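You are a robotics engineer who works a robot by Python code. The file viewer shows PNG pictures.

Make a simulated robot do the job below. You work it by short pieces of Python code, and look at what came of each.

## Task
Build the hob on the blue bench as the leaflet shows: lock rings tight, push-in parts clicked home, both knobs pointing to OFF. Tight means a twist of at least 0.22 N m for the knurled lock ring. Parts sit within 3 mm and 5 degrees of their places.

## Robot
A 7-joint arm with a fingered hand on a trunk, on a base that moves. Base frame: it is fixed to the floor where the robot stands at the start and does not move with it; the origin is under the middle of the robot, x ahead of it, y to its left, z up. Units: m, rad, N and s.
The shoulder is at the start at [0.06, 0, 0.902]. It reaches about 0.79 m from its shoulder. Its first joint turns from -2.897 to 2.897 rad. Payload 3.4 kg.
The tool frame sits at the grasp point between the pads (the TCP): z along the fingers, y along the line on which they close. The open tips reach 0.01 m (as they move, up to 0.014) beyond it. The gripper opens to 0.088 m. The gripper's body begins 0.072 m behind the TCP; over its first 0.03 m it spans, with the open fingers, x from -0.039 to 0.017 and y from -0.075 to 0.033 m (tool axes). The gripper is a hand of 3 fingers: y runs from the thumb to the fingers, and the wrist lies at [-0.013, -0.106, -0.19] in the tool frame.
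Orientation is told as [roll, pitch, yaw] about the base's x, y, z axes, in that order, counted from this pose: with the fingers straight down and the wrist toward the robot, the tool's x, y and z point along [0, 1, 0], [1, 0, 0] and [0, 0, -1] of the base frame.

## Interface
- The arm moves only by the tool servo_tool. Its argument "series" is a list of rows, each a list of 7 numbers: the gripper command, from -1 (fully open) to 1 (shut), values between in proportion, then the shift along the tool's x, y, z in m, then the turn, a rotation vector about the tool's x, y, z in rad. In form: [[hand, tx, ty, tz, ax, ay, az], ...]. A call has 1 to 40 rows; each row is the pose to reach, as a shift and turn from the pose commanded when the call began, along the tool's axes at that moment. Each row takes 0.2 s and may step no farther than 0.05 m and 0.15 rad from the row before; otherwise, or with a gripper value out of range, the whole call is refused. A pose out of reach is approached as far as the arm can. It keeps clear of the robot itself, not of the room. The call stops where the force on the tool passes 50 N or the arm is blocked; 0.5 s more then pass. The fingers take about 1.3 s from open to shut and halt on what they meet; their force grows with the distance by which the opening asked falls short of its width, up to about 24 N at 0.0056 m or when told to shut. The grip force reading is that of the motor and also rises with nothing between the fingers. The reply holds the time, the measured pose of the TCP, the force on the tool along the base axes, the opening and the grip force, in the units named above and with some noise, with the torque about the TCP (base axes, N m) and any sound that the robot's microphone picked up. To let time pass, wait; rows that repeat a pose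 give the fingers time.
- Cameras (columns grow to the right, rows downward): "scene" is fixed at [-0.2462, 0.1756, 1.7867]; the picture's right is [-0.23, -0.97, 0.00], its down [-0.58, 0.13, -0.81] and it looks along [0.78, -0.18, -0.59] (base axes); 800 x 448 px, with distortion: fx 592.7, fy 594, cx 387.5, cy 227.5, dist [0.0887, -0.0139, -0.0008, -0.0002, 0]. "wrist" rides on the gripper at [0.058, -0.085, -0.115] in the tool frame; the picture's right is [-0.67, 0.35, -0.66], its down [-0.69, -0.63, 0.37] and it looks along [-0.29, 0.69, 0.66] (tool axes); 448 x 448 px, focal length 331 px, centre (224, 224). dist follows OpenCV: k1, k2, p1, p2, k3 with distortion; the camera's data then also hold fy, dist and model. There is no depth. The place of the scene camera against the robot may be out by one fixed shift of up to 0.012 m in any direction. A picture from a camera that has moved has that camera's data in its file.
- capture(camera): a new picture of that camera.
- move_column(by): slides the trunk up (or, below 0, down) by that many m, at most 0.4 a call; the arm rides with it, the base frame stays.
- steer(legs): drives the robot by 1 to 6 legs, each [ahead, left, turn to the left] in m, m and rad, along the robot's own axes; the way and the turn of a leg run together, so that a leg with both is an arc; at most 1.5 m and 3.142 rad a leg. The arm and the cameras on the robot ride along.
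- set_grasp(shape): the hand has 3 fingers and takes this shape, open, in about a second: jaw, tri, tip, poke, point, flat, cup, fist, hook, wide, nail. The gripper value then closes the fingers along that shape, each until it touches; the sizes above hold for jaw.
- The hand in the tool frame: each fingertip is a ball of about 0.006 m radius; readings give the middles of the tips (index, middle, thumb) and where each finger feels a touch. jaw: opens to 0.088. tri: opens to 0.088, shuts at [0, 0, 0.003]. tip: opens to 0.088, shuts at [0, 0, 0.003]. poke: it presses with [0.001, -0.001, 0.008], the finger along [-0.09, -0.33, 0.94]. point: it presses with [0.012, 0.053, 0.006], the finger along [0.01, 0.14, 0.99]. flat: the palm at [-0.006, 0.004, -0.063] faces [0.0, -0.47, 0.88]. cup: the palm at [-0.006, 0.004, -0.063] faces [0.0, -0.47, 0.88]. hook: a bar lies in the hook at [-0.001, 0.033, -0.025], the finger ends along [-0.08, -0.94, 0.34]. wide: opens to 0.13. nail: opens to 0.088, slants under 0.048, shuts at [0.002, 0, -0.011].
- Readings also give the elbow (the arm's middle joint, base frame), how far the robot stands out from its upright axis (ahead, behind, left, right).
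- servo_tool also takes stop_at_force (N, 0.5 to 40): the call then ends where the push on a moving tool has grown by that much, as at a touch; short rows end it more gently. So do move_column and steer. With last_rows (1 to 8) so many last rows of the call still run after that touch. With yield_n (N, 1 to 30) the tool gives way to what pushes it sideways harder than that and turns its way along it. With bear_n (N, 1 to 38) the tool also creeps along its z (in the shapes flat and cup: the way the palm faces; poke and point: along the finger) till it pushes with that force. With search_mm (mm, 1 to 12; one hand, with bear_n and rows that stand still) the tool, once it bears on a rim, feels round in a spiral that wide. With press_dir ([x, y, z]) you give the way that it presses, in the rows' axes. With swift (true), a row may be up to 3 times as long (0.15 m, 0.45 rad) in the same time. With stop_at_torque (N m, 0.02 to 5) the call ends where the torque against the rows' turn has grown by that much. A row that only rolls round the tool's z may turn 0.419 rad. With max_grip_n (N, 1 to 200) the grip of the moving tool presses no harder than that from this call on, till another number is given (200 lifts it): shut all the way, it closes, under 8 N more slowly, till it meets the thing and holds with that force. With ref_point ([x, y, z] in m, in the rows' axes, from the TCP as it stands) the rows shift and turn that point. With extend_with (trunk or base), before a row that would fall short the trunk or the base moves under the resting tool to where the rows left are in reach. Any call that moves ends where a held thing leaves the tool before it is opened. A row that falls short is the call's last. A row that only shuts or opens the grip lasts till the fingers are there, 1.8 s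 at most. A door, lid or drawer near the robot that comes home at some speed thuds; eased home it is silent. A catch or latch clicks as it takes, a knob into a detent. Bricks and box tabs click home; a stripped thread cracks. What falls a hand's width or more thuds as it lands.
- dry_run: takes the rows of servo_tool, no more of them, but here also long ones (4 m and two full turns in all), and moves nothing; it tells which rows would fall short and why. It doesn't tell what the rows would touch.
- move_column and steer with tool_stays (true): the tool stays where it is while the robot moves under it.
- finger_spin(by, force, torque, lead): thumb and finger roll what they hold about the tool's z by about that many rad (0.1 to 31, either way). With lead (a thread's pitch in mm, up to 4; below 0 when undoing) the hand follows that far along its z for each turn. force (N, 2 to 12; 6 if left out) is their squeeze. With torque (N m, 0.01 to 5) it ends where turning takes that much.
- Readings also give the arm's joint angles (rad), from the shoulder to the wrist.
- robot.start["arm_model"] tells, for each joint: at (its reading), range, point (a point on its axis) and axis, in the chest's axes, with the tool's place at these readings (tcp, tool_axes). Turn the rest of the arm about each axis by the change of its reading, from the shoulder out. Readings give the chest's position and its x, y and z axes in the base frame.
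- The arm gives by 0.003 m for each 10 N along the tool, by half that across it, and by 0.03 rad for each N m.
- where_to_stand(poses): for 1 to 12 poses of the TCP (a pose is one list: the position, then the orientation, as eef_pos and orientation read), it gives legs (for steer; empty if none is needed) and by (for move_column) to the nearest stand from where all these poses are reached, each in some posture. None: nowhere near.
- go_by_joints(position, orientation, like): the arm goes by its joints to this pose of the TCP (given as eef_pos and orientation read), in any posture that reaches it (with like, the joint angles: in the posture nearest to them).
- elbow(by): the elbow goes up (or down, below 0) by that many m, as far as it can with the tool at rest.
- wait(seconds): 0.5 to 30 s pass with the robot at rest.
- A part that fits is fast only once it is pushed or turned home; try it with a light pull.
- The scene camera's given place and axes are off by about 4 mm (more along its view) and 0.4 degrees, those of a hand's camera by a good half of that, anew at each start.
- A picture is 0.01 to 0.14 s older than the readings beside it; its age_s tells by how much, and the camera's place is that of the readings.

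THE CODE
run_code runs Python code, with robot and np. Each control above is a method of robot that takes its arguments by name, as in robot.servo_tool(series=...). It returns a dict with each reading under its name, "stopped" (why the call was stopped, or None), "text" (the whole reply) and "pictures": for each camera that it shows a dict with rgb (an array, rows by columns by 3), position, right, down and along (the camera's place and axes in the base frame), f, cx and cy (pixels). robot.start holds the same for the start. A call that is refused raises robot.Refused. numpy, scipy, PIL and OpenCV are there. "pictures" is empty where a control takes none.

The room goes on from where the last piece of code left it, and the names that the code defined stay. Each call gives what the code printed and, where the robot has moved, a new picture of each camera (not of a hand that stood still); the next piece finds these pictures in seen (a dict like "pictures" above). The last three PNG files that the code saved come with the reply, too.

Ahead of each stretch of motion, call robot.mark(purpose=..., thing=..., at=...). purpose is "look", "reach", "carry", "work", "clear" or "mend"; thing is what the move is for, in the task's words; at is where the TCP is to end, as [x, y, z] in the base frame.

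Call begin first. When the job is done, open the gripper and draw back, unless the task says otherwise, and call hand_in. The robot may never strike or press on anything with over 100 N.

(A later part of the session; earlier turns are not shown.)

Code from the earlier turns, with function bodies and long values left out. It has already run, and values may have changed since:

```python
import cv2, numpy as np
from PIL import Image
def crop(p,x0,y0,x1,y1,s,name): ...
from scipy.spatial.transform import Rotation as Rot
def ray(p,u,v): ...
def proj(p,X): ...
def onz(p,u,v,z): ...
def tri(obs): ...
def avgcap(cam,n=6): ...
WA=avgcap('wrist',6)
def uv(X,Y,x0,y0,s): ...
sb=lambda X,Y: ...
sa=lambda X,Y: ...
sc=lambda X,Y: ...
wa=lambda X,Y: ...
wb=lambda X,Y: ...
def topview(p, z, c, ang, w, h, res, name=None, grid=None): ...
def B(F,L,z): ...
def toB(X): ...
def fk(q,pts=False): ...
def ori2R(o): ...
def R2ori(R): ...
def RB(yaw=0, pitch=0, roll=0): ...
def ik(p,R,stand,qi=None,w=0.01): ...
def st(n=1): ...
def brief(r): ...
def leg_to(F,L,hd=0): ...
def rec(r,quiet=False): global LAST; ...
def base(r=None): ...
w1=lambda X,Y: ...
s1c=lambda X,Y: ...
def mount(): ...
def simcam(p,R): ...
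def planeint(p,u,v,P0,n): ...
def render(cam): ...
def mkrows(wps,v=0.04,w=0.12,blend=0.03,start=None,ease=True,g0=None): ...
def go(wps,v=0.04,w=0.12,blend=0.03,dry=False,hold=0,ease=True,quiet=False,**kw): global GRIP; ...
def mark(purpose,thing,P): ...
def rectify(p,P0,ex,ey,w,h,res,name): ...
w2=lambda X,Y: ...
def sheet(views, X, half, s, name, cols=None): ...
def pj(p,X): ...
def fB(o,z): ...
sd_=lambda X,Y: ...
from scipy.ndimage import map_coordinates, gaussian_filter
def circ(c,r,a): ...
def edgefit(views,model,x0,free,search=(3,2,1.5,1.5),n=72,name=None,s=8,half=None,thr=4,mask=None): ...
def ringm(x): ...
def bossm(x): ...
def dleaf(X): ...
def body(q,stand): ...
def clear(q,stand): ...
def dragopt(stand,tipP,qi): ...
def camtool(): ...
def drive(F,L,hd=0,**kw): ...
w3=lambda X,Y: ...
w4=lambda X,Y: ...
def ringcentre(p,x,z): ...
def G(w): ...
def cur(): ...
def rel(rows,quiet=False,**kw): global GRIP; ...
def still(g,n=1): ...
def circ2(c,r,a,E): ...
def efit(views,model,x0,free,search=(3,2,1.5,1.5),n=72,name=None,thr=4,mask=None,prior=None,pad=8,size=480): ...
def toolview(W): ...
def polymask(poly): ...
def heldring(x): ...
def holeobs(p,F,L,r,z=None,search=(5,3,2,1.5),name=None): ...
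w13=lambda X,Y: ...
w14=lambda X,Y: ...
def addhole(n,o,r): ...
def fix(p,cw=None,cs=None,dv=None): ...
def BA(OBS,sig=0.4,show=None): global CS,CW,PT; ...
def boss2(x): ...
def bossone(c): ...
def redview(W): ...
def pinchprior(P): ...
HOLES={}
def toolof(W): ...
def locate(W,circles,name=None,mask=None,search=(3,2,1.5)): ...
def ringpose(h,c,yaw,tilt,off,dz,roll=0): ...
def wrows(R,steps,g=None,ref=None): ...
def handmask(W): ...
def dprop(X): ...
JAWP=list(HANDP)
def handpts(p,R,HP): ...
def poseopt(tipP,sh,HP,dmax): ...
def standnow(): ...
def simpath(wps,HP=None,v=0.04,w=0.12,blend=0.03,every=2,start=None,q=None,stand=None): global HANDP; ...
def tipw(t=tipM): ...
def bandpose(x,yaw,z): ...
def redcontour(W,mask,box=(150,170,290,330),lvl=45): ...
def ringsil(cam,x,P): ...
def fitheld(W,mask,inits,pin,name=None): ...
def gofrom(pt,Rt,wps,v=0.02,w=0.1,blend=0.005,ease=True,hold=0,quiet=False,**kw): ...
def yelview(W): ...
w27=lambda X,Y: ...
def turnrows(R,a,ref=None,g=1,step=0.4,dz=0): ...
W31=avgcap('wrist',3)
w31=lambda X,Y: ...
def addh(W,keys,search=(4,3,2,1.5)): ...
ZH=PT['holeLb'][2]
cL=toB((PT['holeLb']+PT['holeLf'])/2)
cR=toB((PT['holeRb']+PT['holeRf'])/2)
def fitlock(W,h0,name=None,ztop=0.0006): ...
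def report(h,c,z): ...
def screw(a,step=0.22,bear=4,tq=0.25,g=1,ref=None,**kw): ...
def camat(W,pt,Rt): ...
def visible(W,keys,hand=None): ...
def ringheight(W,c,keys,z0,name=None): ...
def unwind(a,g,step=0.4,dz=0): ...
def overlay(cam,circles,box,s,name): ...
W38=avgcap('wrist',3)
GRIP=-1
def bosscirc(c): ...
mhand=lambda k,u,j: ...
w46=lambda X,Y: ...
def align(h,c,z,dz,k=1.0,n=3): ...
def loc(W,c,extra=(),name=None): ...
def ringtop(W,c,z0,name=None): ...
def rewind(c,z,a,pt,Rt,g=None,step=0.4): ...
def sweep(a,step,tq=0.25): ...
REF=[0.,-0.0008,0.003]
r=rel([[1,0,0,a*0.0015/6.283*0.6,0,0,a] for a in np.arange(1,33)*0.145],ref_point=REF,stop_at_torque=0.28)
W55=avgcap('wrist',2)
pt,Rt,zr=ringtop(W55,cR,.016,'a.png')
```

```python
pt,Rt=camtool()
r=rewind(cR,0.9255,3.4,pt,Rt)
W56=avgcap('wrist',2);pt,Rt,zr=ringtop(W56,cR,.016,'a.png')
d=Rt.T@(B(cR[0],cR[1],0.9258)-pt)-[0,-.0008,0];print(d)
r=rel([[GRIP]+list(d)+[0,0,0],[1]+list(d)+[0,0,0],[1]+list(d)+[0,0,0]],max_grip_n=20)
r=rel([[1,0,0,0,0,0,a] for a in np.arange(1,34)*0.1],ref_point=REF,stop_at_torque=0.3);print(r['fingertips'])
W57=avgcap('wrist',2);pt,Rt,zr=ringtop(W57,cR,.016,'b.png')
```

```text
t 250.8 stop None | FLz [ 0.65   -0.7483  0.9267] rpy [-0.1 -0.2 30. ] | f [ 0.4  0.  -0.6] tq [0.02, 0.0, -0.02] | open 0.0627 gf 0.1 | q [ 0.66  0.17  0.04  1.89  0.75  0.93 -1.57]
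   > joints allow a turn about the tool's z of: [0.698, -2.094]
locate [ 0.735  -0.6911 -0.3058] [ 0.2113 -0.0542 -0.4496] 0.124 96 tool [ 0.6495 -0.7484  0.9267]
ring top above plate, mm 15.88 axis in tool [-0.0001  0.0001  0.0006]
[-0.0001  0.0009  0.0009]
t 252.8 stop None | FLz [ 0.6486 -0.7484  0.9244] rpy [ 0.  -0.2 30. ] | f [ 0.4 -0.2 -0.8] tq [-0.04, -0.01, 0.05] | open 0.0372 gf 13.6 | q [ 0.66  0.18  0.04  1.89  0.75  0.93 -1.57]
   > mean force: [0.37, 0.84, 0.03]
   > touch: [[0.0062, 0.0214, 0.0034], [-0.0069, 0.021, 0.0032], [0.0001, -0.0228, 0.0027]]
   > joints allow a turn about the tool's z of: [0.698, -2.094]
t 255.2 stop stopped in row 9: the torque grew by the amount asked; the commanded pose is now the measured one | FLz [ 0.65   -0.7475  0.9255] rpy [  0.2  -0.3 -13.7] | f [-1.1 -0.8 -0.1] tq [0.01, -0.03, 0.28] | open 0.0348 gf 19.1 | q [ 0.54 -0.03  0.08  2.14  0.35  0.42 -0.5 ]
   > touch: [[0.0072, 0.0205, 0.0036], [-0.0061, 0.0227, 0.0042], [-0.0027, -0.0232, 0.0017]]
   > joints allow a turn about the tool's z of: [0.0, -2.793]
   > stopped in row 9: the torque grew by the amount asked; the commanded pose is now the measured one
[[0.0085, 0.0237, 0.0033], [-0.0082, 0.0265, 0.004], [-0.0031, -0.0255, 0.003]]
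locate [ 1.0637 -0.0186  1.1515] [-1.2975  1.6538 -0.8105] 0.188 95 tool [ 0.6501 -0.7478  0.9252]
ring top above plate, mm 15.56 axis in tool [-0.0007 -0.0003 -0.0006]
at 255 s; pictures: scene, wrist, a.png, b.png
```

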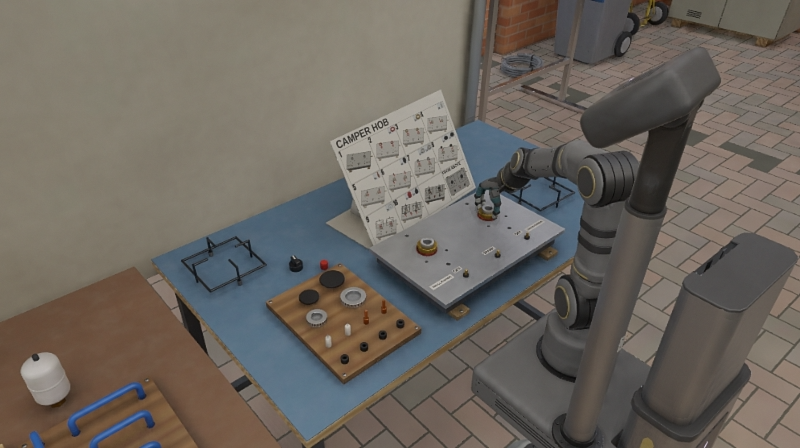

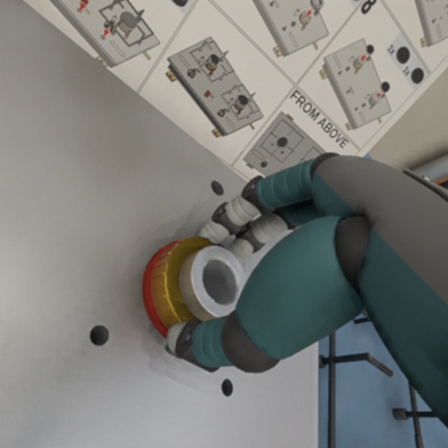

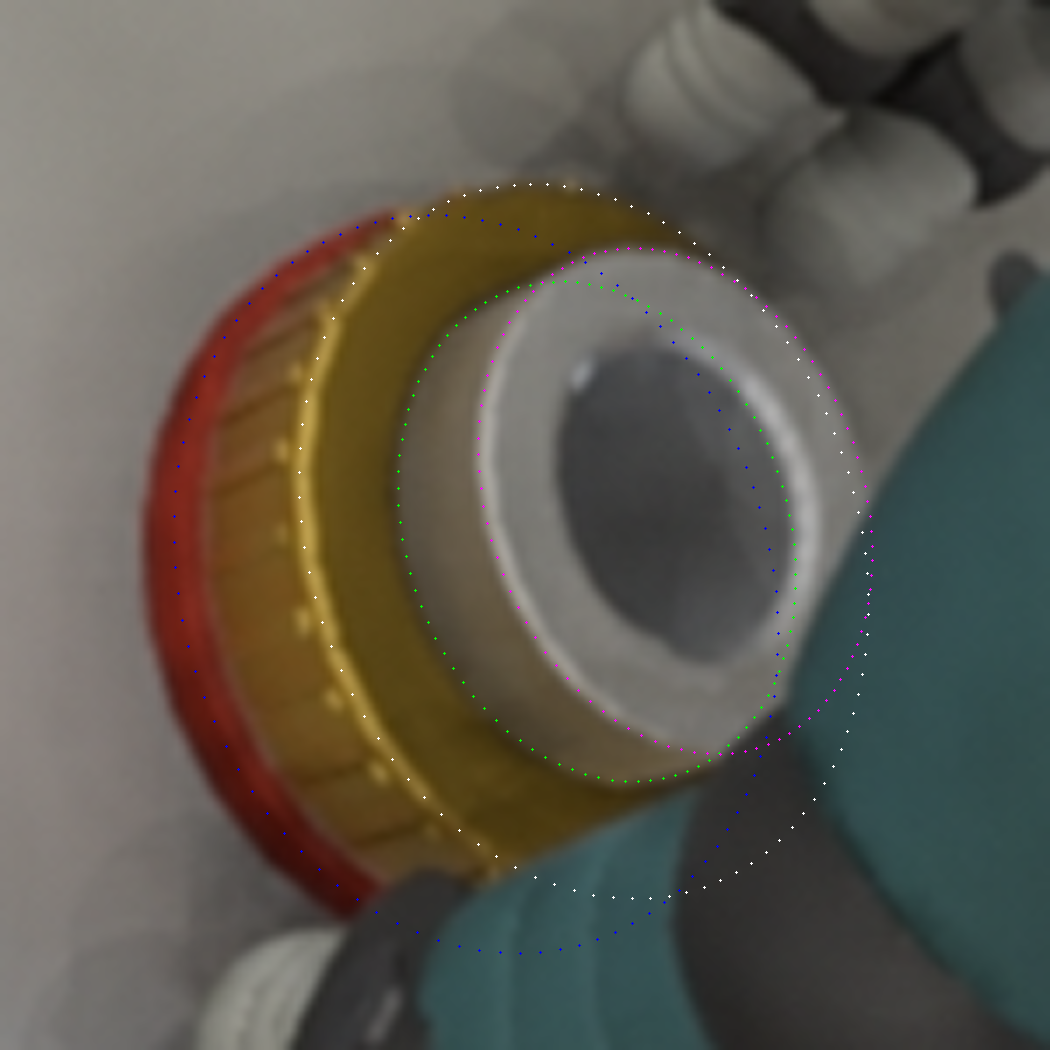

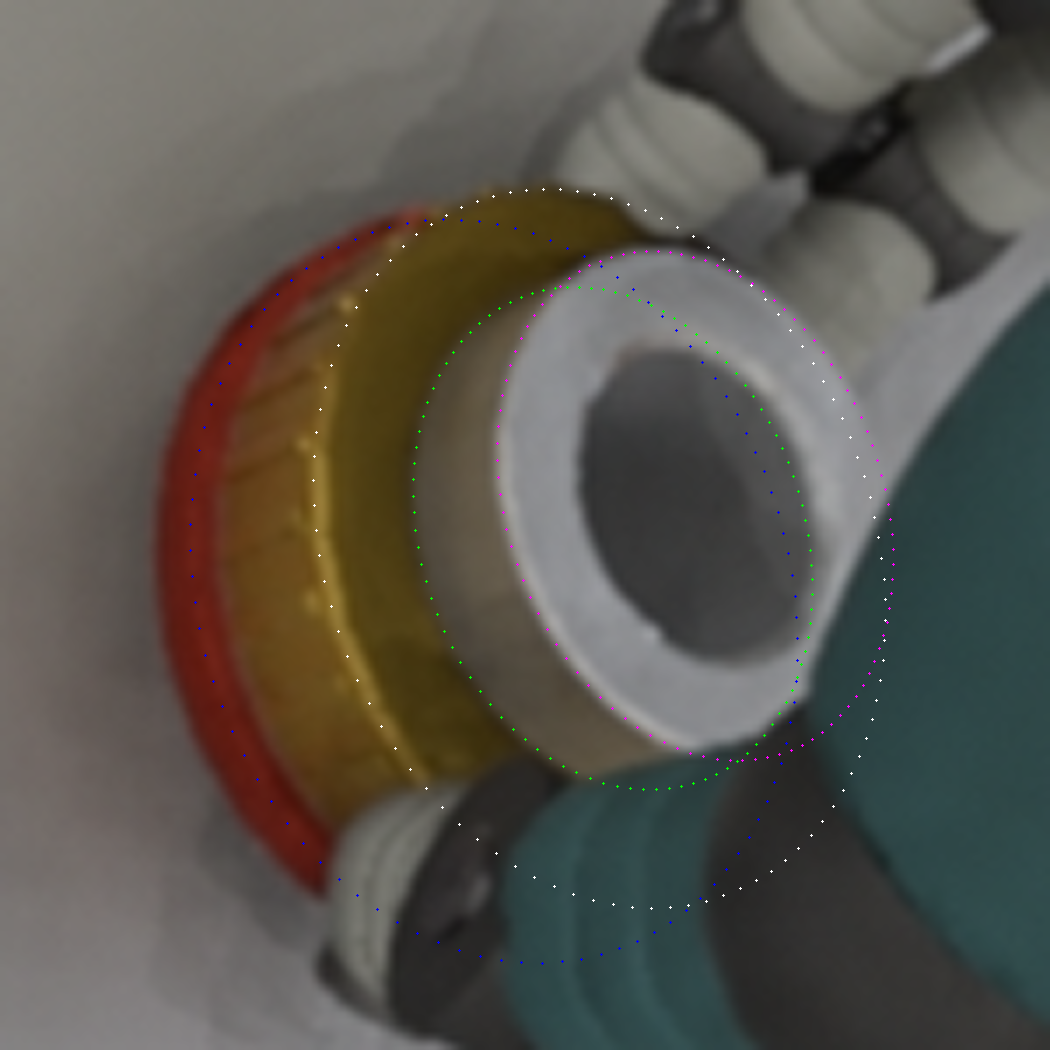

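```python
ZP=0.8662
crop(W38,110,0,340,190,5,'a.png');crop(WA,90,120,250,270,7,'b.png')
S57=avgcap('scene',6);crop(S57,295,255,425,375,9,'c.png')
```

```text
at 255 s; pictures: a.png, b.png, c.png
```

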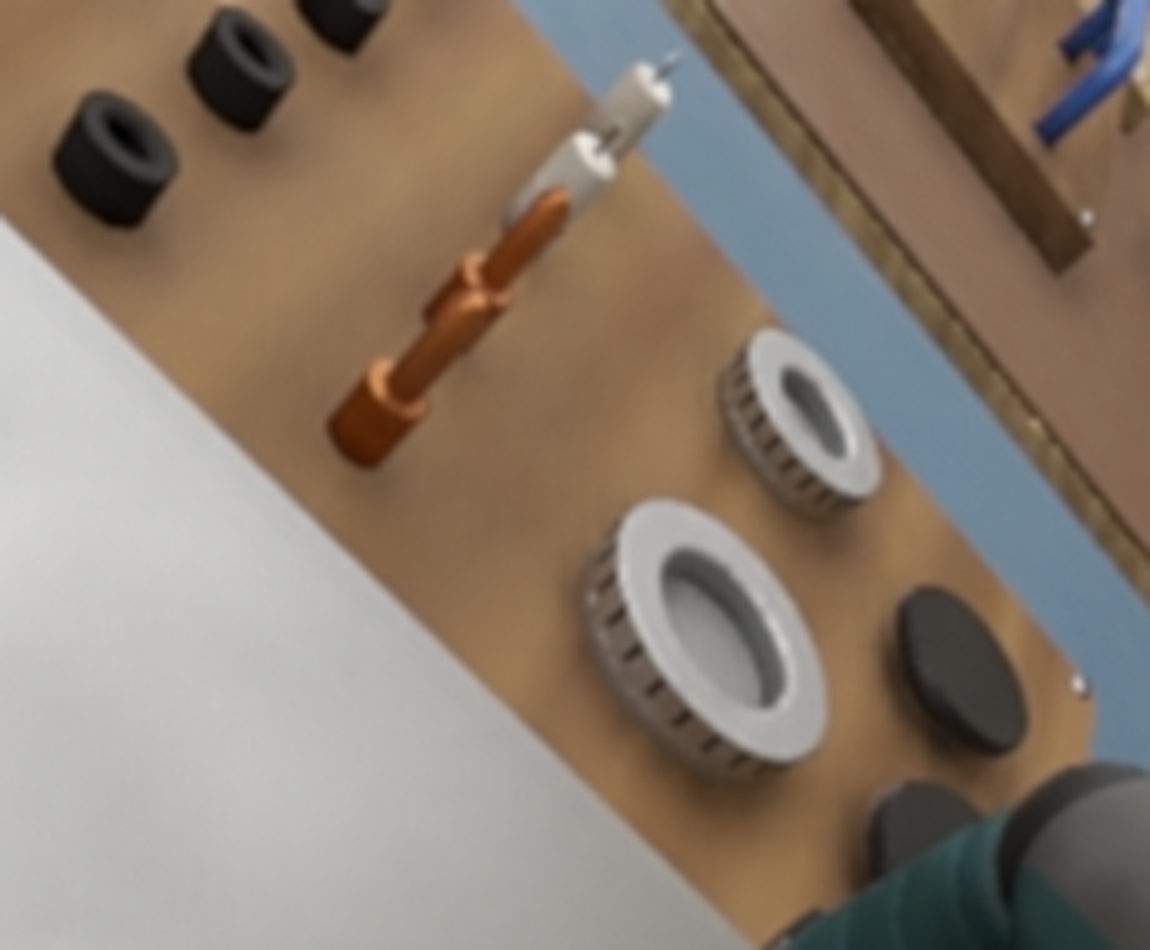

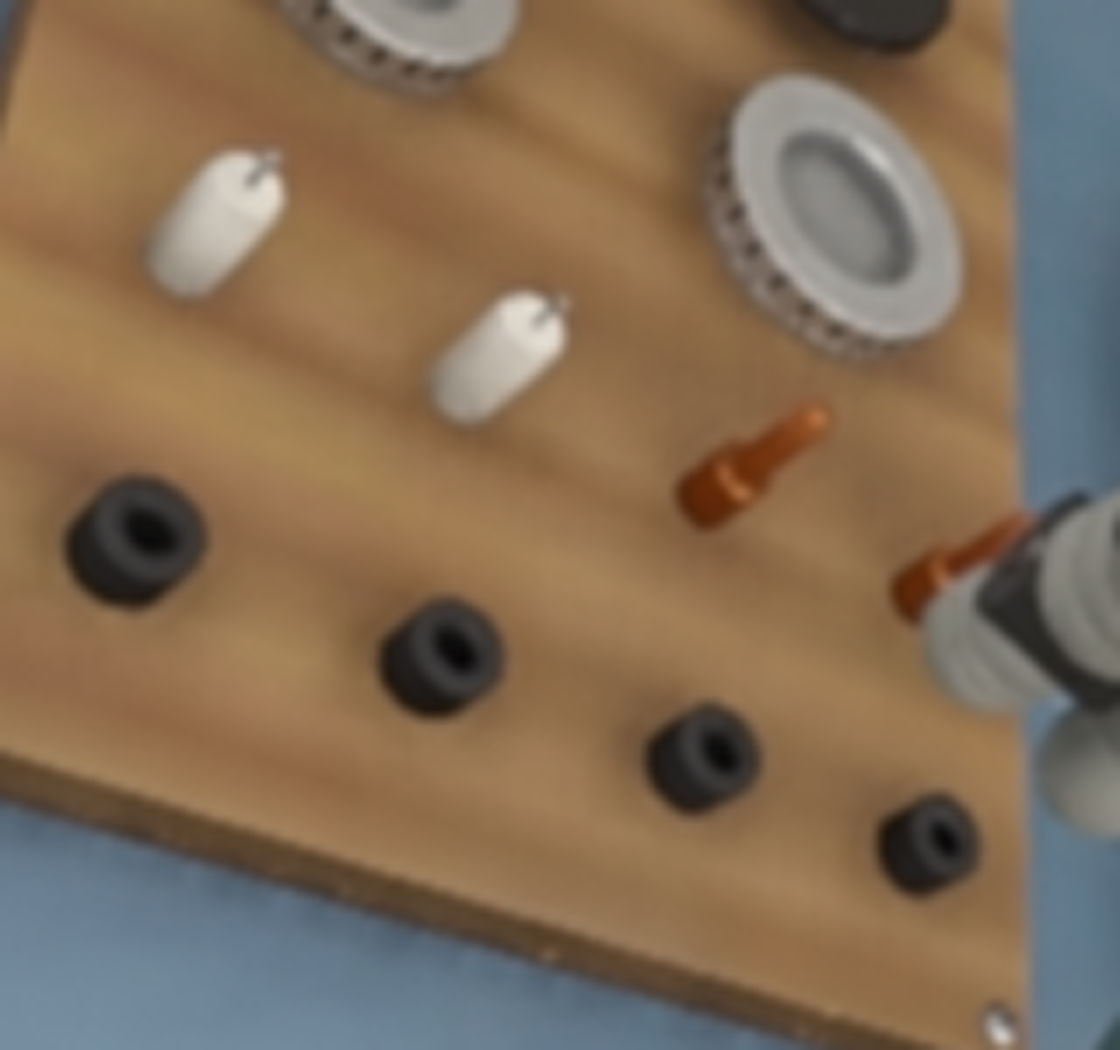

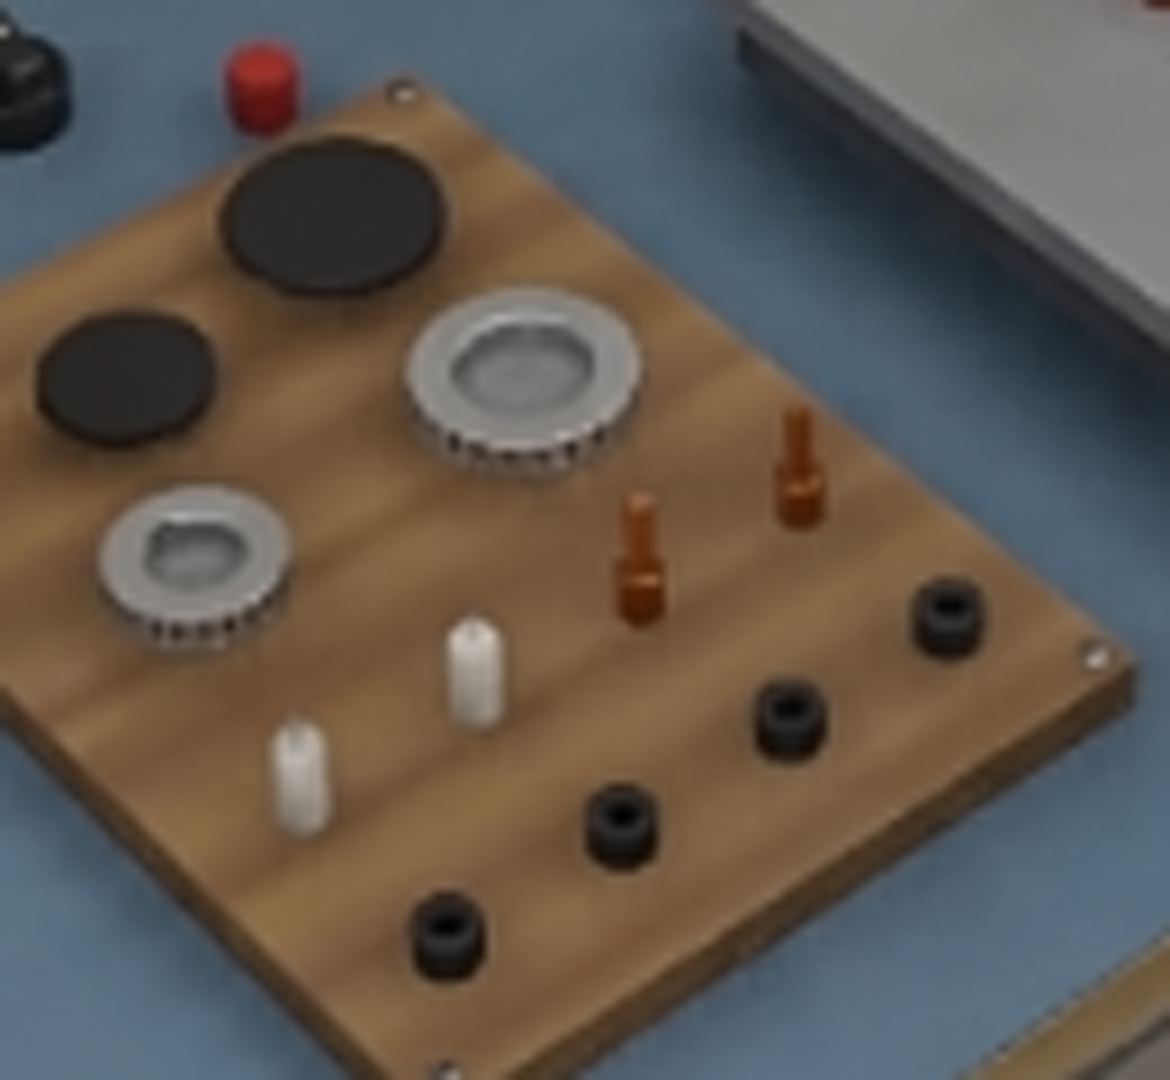

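```python
pt38,Rt38=loc(W38,cL);C38=camat(W38,pt38,Rt38)
A_=lambda X,Y:(C38,)+uv(X,Y,110,0,5)
B_=lambda X,Y:(fix(WA),)+uv(X,Y,90,120,7)
C_=lambda X,Y:(fix(S57),)+uv(X,Y,295,255,9)
D_=lambda X,Y:(fix(W31),)+uv(X,Y,0,0,2.5)
PB={}
for n,o in dict(e1=[A_(652,85),B_(252,183),C_(298,740)],e2=[A_(594,156),B_(535,322),C_(473,635)],e1pin=[A_(680,54),B_(278,153)],t1=[A_(559,200),B_(820,415),C_(638,501)],t2=[A_(473,301),C_(797,410)],t1b=[A_(486,279),B_(742,472),C_(640,570)],t2b=[A_(400,390),C_(800,483)],
   g1=[B_(150,529),C_(448,918),D_(736,359)],g2=[B_(455,650),C_(622,809),D_(692,361)],g3=[B_(717,750),C_(790,704),A_(255,50),D_(640,362)],g4=[B_(940,835),C_(949,601),A_(130,134),D_(576,364)],
   crL=[A_(722,627),B_(846,205),C_(524,368)],crS=[A_(815,412),C_(196,551)],capS=[A_(964,668),C_(126,374)]).items():
    X,e=tri(o);PB[n]=toB(X);print(n,PB[n],round((X[2]-ZP)*1000,1),e)
```

```text
locate [-0.1317  0.1293 -0.1907] [-0.4236 -1.0638  0.2822] 0.108 131 tool [ 0.6497 -0.5312  0.9259]
e1 [ 0.5906 -0.1963  0.8897] 23.5 [array([0.5, 0.1]), array([-0.2,  0.3]), array([0.1, 0. ])]
e2 [ 0.5905 -0.2461  0.8899] 23.7 [array([0.4, 0.1]), array([0. , 0.3]), array([0. , 0.1])]
e1pin [ 0.5904 -0.1963  0.8984] 32.2 [array([0.2, 0. ]), array([-0.1,  0.3])]
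t1 [ 0.5904 -0.2962  0.9008] 34.6 [array([0.7, 0.1]), array([-0. ,  0.1]), array([0.2, 0.2])]
t2 [ 0.5897 -0.345   0.9008] 34.6 [array([0.5, 0.1]), array([0.1, 0.1])]
t1b [ 0.5897 -0.2955  0.8795] 13.3 [array([0.3, 0.1]), array([-0.1,  0. ]), array([0.1, 0.1])]
t2b [ 0.5894 -0.3442  0.8785] 12.3 [array([-1. , -0.2]), array([-0.3, -0.3])]
g1 [ 0.5353 -0.1968  0.876 ] 9.8 [array([0.4, 0.6]), array([0.3, 0.5]), array([1.1, 0.6])]
g2 [ 0.5353 -0.2466  0.8756] 9.4 [array([0.4, 0.3]), array([0.3, 0.4]), array([0.8, 0.5])]
g3 [ 0.5351 -0.2962  0.8762] 10.0 [array([0.4, 0.2]), array([0.1, 0.3]), array([-0.5,  0.2]), array([0.9, 0.4])]
g4 [ 0.5352 -0.3458  0.8765] 10.3 [array([0.7, 0.3]), array([0.1, 0.5]), array([-0.3,  0.8]), array([1.2, 0.3])]
crL [ 0.6644 -0.3181  0.8785] 12.3 [array([0.6, 0.1]), array([0. , 0.4]), array([-0.1,  0.1])]
crS [ 0.6646 -0.2191  0.879 ] 12.8 [array([0.3, 0. ]), array([0.1, 0.1])]
capS [ 0.7296 -0.2433  0.8761] 9.9 [array([0.4, 0.1]), array([0.1, 0.2])]
at 255 s; pictures: none, as the robot has not moved
```

```python
p,R=camtool()
mark('clear','second lock ring',p+[0,0,.05])
r=rel([[G(0.06),0,0,0,0,0,-0.06],[G(0.06),0,0,0,0,0,-0.06]],quiet=True)
p,R=camtool()
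e=PB['e2'];Rg=RB(45);mark('reach','electrode',B(e[0],e[1],0.885))
wps=[(p+[0,0,0.05],R),(B(0.62,-0.52,0.995),RB(20),G(0.045)),(B(e[0],e[1]-0.02,0.965),Rg,G(0.03)),(B(e[0],e[1],0.918),Rg)]
r=go(wps,blend=0.04,hold=1);print(r['fingertips'],toB(r['elbow']))
W58=avgcap('wrist',4);crop(W58,0,0,448,448,2.5,'a.png')
```

```text
t 260.7 stop None | FLz [ 0.5874 -0.2473  0.915 ] rpy [-0.2  0.2 45.3] | f [ 0.   0.  -0.2] tq [-0.02, -0.02, -0.01] | open 0.0309 gf 0.0 | q [-0.14  0.24  0.74  1.91 -0.41  0.43  0.33]
   > joints allow a turn about the tool's z of: [2.269, -2.269]
[[0.0068, 0.0198, 0.0026], [-0.0071, 0.0207, 0.003], [-0.0008, -0.0224, 0.0018]] [ 0.3517 -0.5648  1.2302]
at 261 s; pictures: scene, wrist, a.png
```

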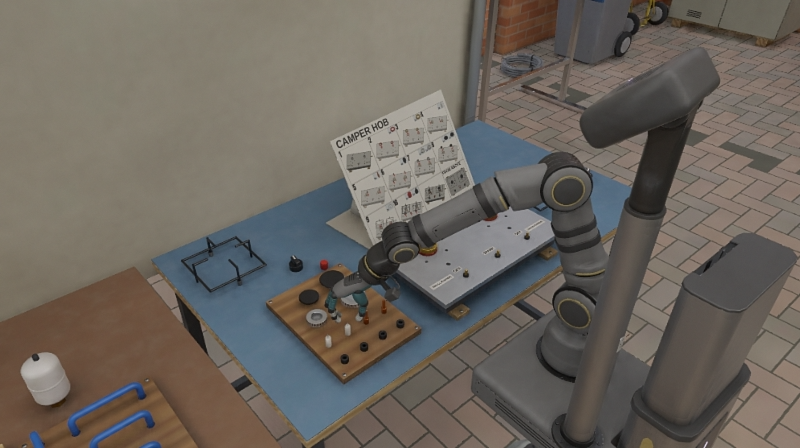

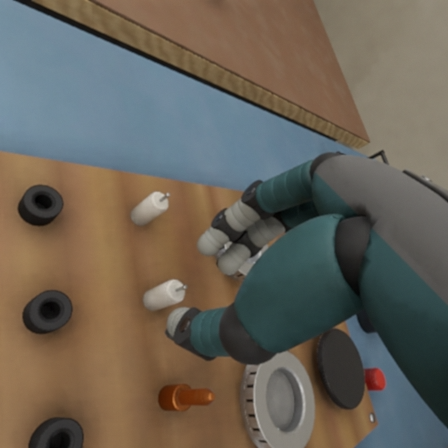

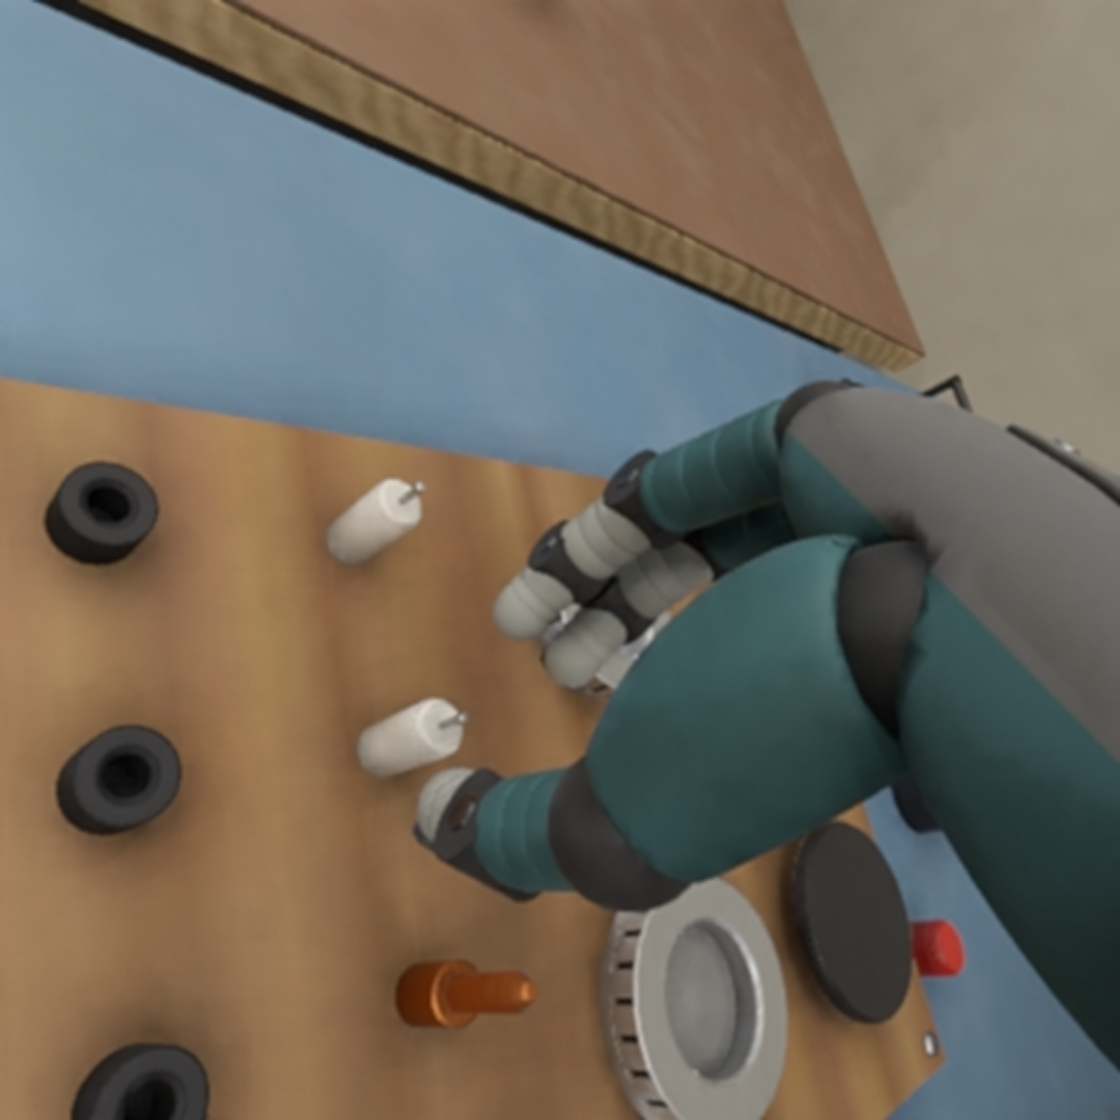

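```python
def cylm(z0): return lambda x:[(B(x[0],x[1],z0+x[3]),x[2],'far'),(B(x[0],x[1],z0),x[2],'near')]
w58=lambda X,Y:(W58,)+uv(X,Y,0,0,2.5)
print(fB(w58(441,725),ZP+.024),fB(w58(401,502),ZP+.024),fB(w58(463,717),ZP+.032))
for n,r_,h_ in (('e2',.005,.024),('e1',.005,.024),('g1',.0085,.010),('g2',.0085,.010)):
    print(n,efit([W58],cylm(ZP),[PB[n][0],PB[n][1],r_,h_],range(4),search=(5,3,2,1.5),name='a.png' if n=='e2' else 'b.png' if n=='g2' else None))
print('t1',efit([W58],lambda x:[(B(x[0],x[1],ZP),x[2],'near')],[.59,-.296,.005],range(3),search=(5,3,2,1.5)))
print('g hole',efit([W58],lambda x:[(B(x[0],x[1],ZP+.01),x[2],'all')],[PB['g2'][0],PB['g2'][1],.0045],range(3),search=(4,3,2,1.5)))
print(toB(camtool()[0]))
```

```text
[ 0.5888 -0.2461  0.8902] [ 0.5889 -0.1971  0.8902] [ 0.5885 -0.2463  0.8982]
e2 (array([ 0.5893, -0.2461,  0.0057,  0.0225]), 0.105, 60)
e1 (array([ 0.5891, -0.1965,  0.0054,  0.0231]), 0.134, 61)
g1 (array([ 0.5349, -0.1965,  0.0083,  0.0106]), 0.088, 64)
g2 (array([ 0.5348, -0.2461,  0.0083,  0.0106]), 0.095, 64)
t1 (array([ 0.5892, -0.2958,  0.0058]), 0.023, 30)
g hole (array([ 0.5341, -0.2459,  0.0041]), 0.352, 60)
[ 0.5887 -0.2489  0.9144]
at 261 s; pictures: a.png, b.png
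```

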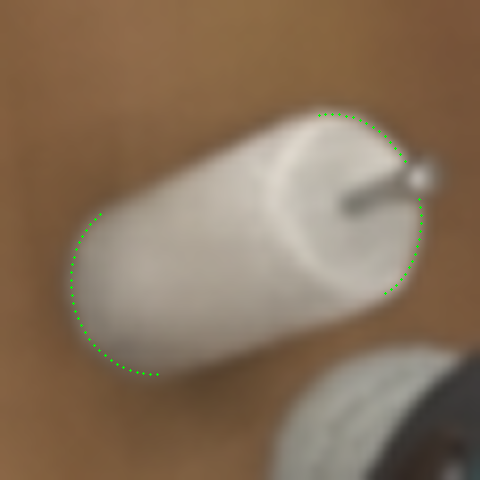

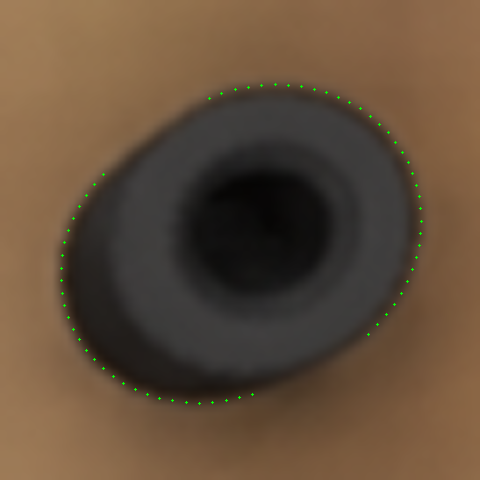

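```python
def pick(F,L,z,yaw,w,gn,lift=0.035,off=(0,0),thing='',to=None,look=True):
    R=RB(yaw);pg=B(F,L,z)-R[:,0]*off[0]-R[:,1]*off[1];p,_=camtool()
    r=go([(np.r_[pg[:2],(p[2]+z)/2+0.004],R,G(w)),(pg,R)],v=0.014,blend=0.004,hold=1,quiet=True)
    Wp=avgcap('wrist',2);print('at',toB(camtool()[0]),'f',toB(r['force']).round(1))
    r=rel(still(1,2),max_grip_n=gn);print(r['fingertips'])
    Wg=avgcap('wrist',2)
    if to is not None: mark('carry',thing,to)
    R=camtool()[1];r=rel(wrows(R,[(0,0,lift*t) for t in (.1,.3,.55,.8,1)]));print(r['fingertips'])
    return Wp,Wg,avgcap('wrist',3)
Wp,Wg,W59=pick(.5891,-.2461,0.8845,45,0.028,20,thing='electrode',to=HOLES['Rl'][0]+[0,0,.018],lift=0.04)
Image.fromarray(np.hstack([cv2.resize(W['rgb'][210:340,150:260],None,fx=5,fy=5,interpolation=cv2.INTER_CUBIC) for W in (Wp,Wg,W59)])).save('a.png')
```

```text
at [ 0.588  -0.2456  0.8845] f [0.6 0.1 0.9]
t 264.0 stop None | FLz [ 0.5879 -0.2445  0.8851] rpy [-0.2  0.2 45.3] | f [-0.3  0.1 -0.5] tq [-0.01, -0.01, 0.01] | open 0.006 gf 14.4 | q [-0.19  0.31  0.69  1.94 -0.58  0.36  0.48]
   > mean force: [-0.06, 0.05, 0.17]
   > touch: [[0.0032, 0.0032, 0.0031], [-0.0052, 0.0064, 0.0029], [-0.0009, -0.0054, 0.0016]]
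   > joints allow a turn about the tool's z of: [2.443, -2.269]
[[0.0064, 0.0051, 0.0034], [-0.0068, 0.009, 0.0031], [0.0001, -0.0086, 0.0024]]
t 265.4 stop None | FLz [ 0.5895 -0.2466  0.9256] rpy [-0.2  0.2 45.3] | f [-0.1 -0.2 -0.7] tq [-0.01, -0.05, -0.01] | open 0.0052 gf 14.1 | q [-0.09  0.25  0.8   1.88 -0.43  0.47  0.34]
   > touch: [[0.003, 0.0032, 0.0022], [-0.0052, 0.0059, 0.0027], [-0.001, -0.0036, 0.0018]]
   > joints allow a turn about the tool's z of: [2.269, -2.269]
[[0.0066, 0.0028, 0.0023], [-0.0068, 0.009, 0.0031], [-0.0005, -0.008, 0.0016]]
at 265 s; pictures: scene, wrist, a.png
```

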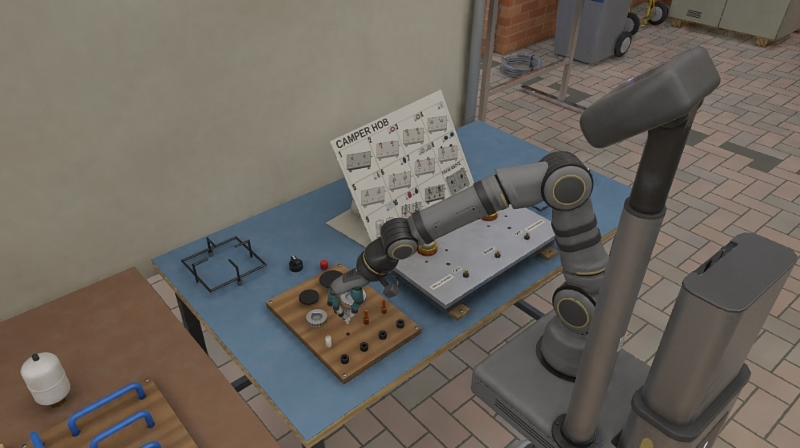

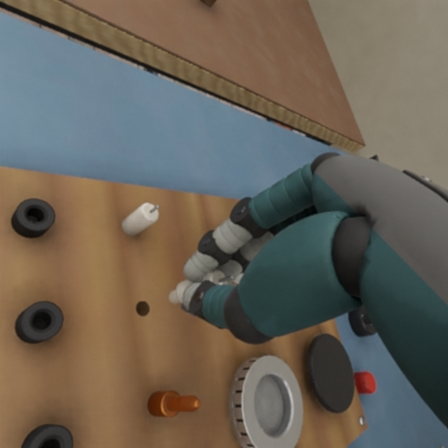

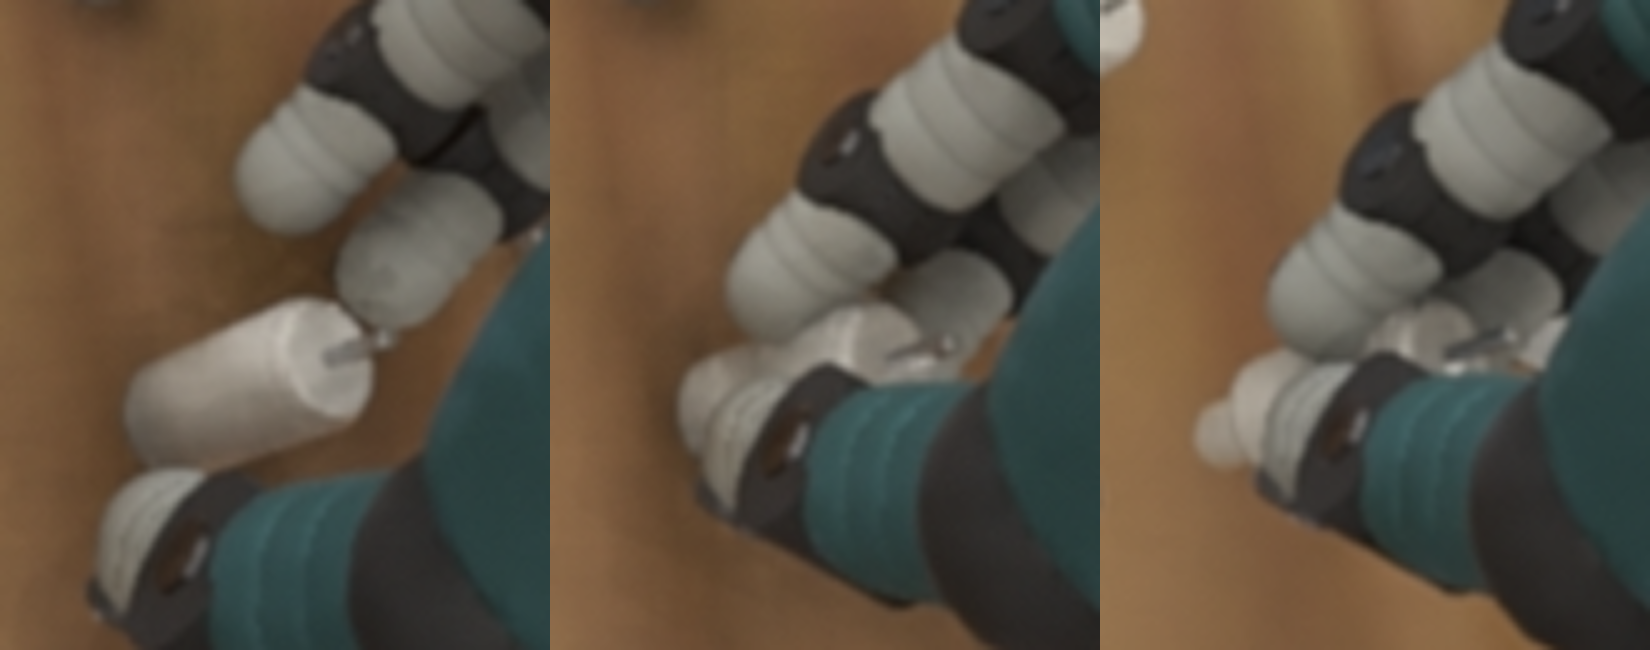

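```python
def pegm(x): # x,y at base ; zbase ; rx, ry ; stem length ; stem radius ; body radius ; body height
    E=Rot.from_rotvec([x[3],x[4],0]).as_matrix();b=np.array(x[:3])
    return [(b,x[7],'near',E),(b+E[:,2]*x[5],x[6],'near',E),(b-E[:,2]*x[8],x[7],'far',E)]
def pegtip(x): return np.array(x[:3])+Rot.from_rotvec([x[3],x[4],0]).as_matrix()[:,2]*x[5]
def showpeg(W,x,name,pinh=None,box=(155,245,250,325),s=11):
    cam=fix(toolview(W));x0,y0,x1,y1=box;im=cv2.resize(W['rgb'][y0:y1,x0:x1],None,fx=s,fy=s,interpolation=cv2.INTER_CUBIC);f=lambda u:(int((u[0]-x0+.5)*s),int((u[1]-y0+.5)*s))
    for c,r_,_,E in pegm(x):
        for u in pj(cam,circ2(c,r_,np.linspace(0,6.28,40),E)): cv2.circle(im,f(u),1,(0,255,0),-1)
    if pinh: cv2.circle(im,f(pj(cam,np.array(x[:3])-E[:,2]*pinh)[0]),3,(255,0,0),-1)
    Image.fromarray(im).save(name)
x=np.array([-0.0015,0,0.0183,0,0,0.011,0.0033,0.0055,0.0235]);showpeg(W59,x,'a.png',0.0318)
p0=toolof(Wp)[0];R_=toolof(Wp)[1];print(R_.T@(B(.5891,-.2461,ZP)-p0))
x0=np.r_[R_.T@(B(.5891,-.2461,ZP)-p0),0,0,0.011,0.0033,0.0055,0.0235]
xx,e,n=efit([toolview(Wp)],lambda x:[pegm(x)[0],pegm(x)[2]],x0,[0,1,3,4],search=(3,2,1.5));print(xx,e);showpeg(Wp,xx,'b.png',0.0318)
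print(efit([W59],lambda x:[(B(x[0],x[1],ZP),x[2],'all')],[.589,-.246,.0035],range(3),search=(4,3,2,1.5)))
```

```text
[-0.0011  0.0005  0.0183]
[-0.0001  0.0002  0.0183 -0.0255 -0.0012  0.011   0.0033  0.0055  0.0235] 0.1
(array([ 0.5893, -0.2462,  0.0042]), 0.094, 72)
at 265 s; pictures: a.png, b.png
```

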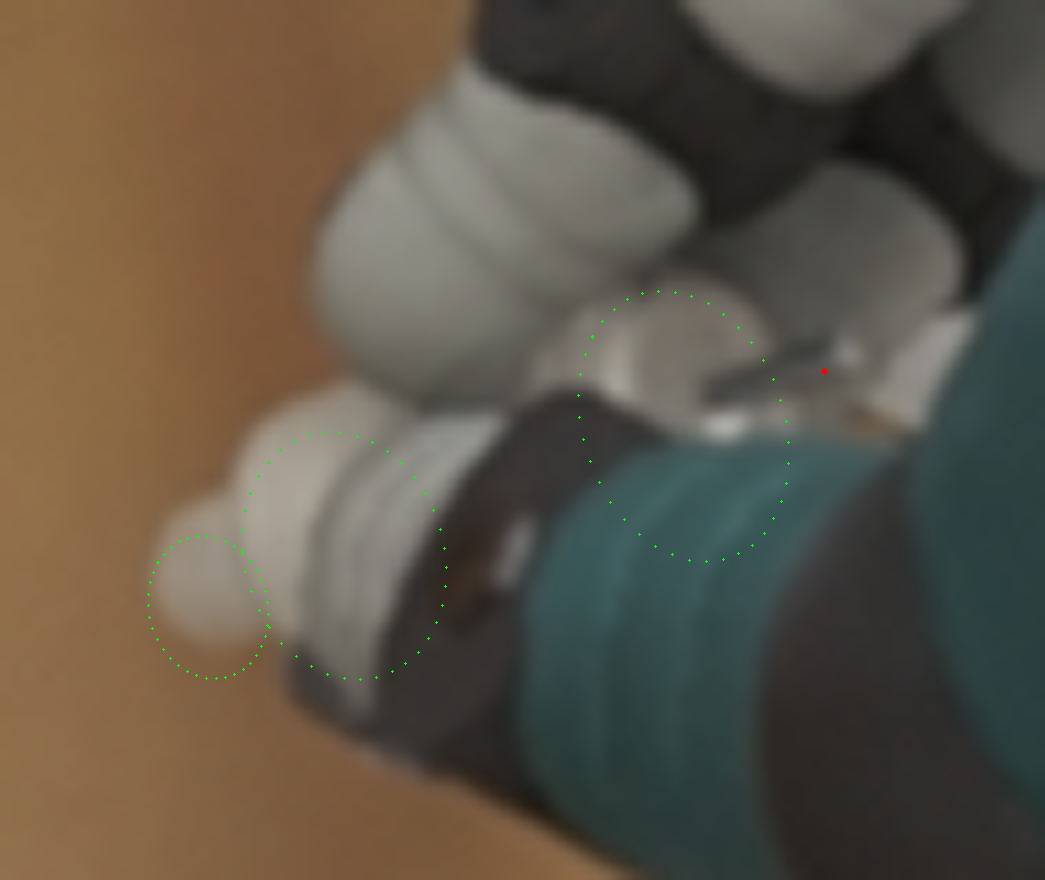

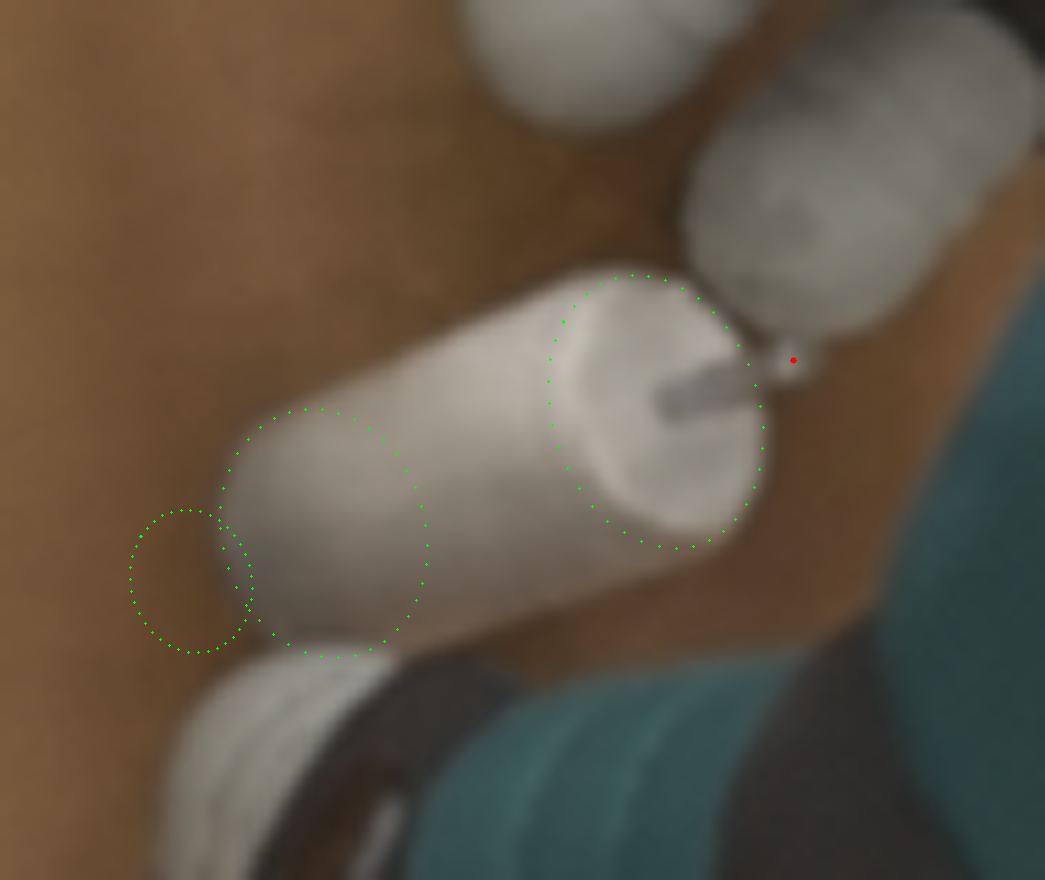

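```python
thumbm=polymask([uv(X,Y,155,245,11) for X,Y in ((300,250),(330,370),(380,400),(310,500),(290,660),(270,700),(400,800),(1040,880),(1040,0),(300,0))])
def brightspot(W,u0,rad=3):
    a=W['rgb'].astype(float).mean(2);a=gaussian_filter(a,0.7)-gaussian_filter(a,2.5)
    K=10;x0,y0=int(u0[0])-rad,int(u0[1])-rad;c=cv2.resize(a[y0:y0+2*rad+2,x0:x0+2*rad+2],None,fx=K,fy=K,interpolation=cv2.INTER_CUBIC);j,i=np.unravel_index(np.argmax(c),c.shape)
    return np.array([x0+(i+.5)/K-.5,y0+(j+.5)/K-.5])
def fitpeg(W,x,pin,pinh,free=(0,1,3,4),mask=None,name=None,search=(4,3,2,1.5)):
    cam=fix(toolview(W))
    def pr(x):
        E=Rot.from_rotvec([x[3],x[4],0]).as_matrix();res=[x[3]/.15,x[4]/.15]
        if pin is not None: res+=list((pj(cam,np.array(x[:3])-E[:,2]*pinh)[0]-pin)*1.5)
        return np.array(res)
    x,e,n=efit([cam],lambda x:pegm(x)[:2],x,free,search=search,mask=mask or thumbm,prior=pr,n=96,thr=3)
    print('peg',x[:3]*1000,'tilt',np.degrees(x[3:5]).round(1),'stem',x[5]*1000,'tip',pegtip(x)*1000,e,n)
    if name: showpeg(W,x,name,pinh)
    return x
pin=brightspot(W59,uv(846,353,155,245,11));print(pin,uv(846,353,155,245,11))
xe=fitpeg(W59,np.array([-0.0005,0.0012,0.0183,0,0,0.0105,0.0032,0.0055,0.0235]),pin,0.0318,free=(0,1,3,4,5),name='a.png')
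```

```text
[231.55 276.65] (231.45454545454544, 276.6363636363636)
peg [-0.2979  0.7734 18.3   ] tilt [4.1 2. ] stem 8.940706068390929 tip [ 0.0076  0.1283 27.2122] 0.192 71
at 265 s; pictures: a.png
```

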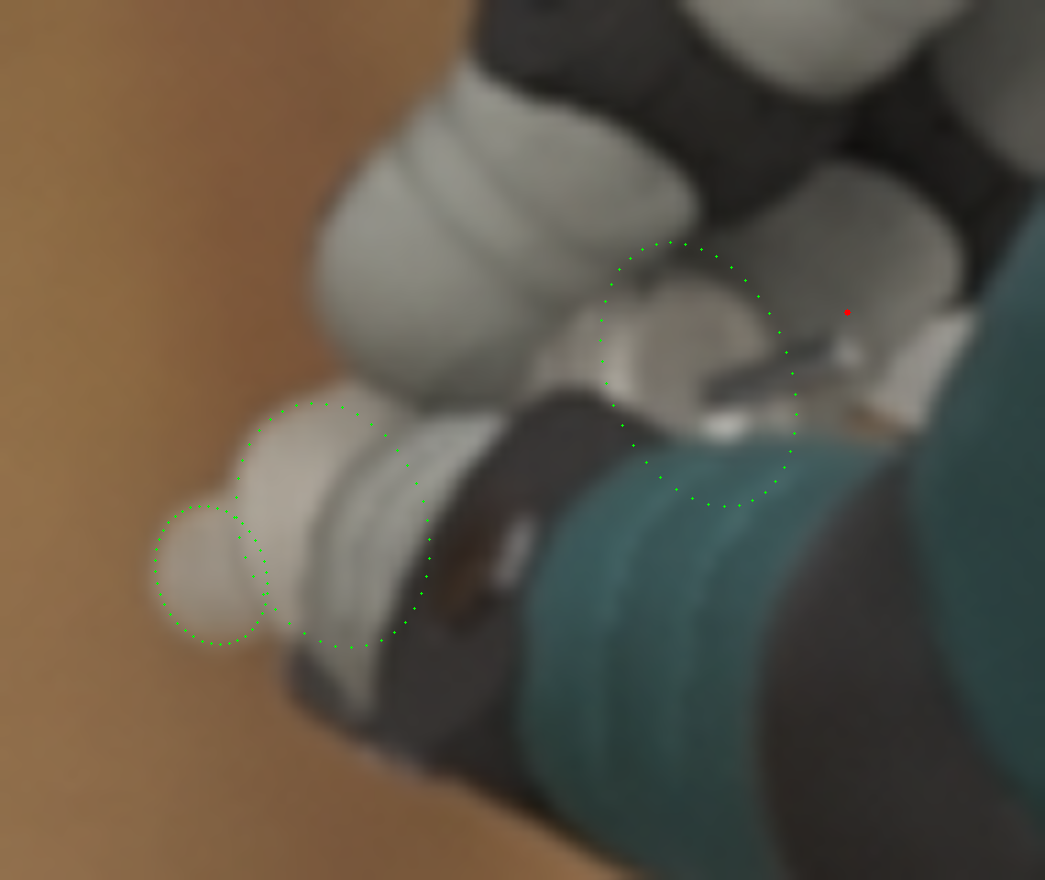

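```python
print(xe, JAWP if len(str(JAWP))<1500 else np.array(JAWP).shape)
Image.fromarray(cv2.resize(W59['rgb'],None,fx=2,fy=2,interpolation=cv2.INTER_CUBIC)).save('w.png')
S=avgcap('scene',4)
Image.fromarray(cv2.resize(S['rgb'],None,fx=2,fy=2,interpolation=cv2.INTER_CUBIC)).save('s.png')
```

```text
[-0.0003  0.0008  0.0183  0.0722  0.0342  0.0089  0.0032  0.0055  0.0235] [((0.005, 0.049, 0.002), 0.007), ((-0.009, 0.05, 0.003), 0.0062), ((0, -0.05, 0.001), 0.007), ((0.005, 0.05, -0.03), 0.009), ((-0.012, 0.05, -0.03), 0.009), ((0.005, 0.035, -0.06), 0.012), ((-0.014, 0.035, -0.06), 0.012), ((0, -0.043, -0.03), 0.01), ((0, -0.035, -0.06), 0.016), ((-0.011, 0.005, -0.088), 0.03), ((-0.011, -0.045, -0.09), 0.032), ((-0.013, -0.06, -0.125), 0.035), ((-0.013, -0.085, -0.16), 0.036), ((0.058, -0.085, -0.115), 0.024), ((-0.013, -0.106, -0.19), 0.046)]
at 265 s; pictures: w.png, s.png
```

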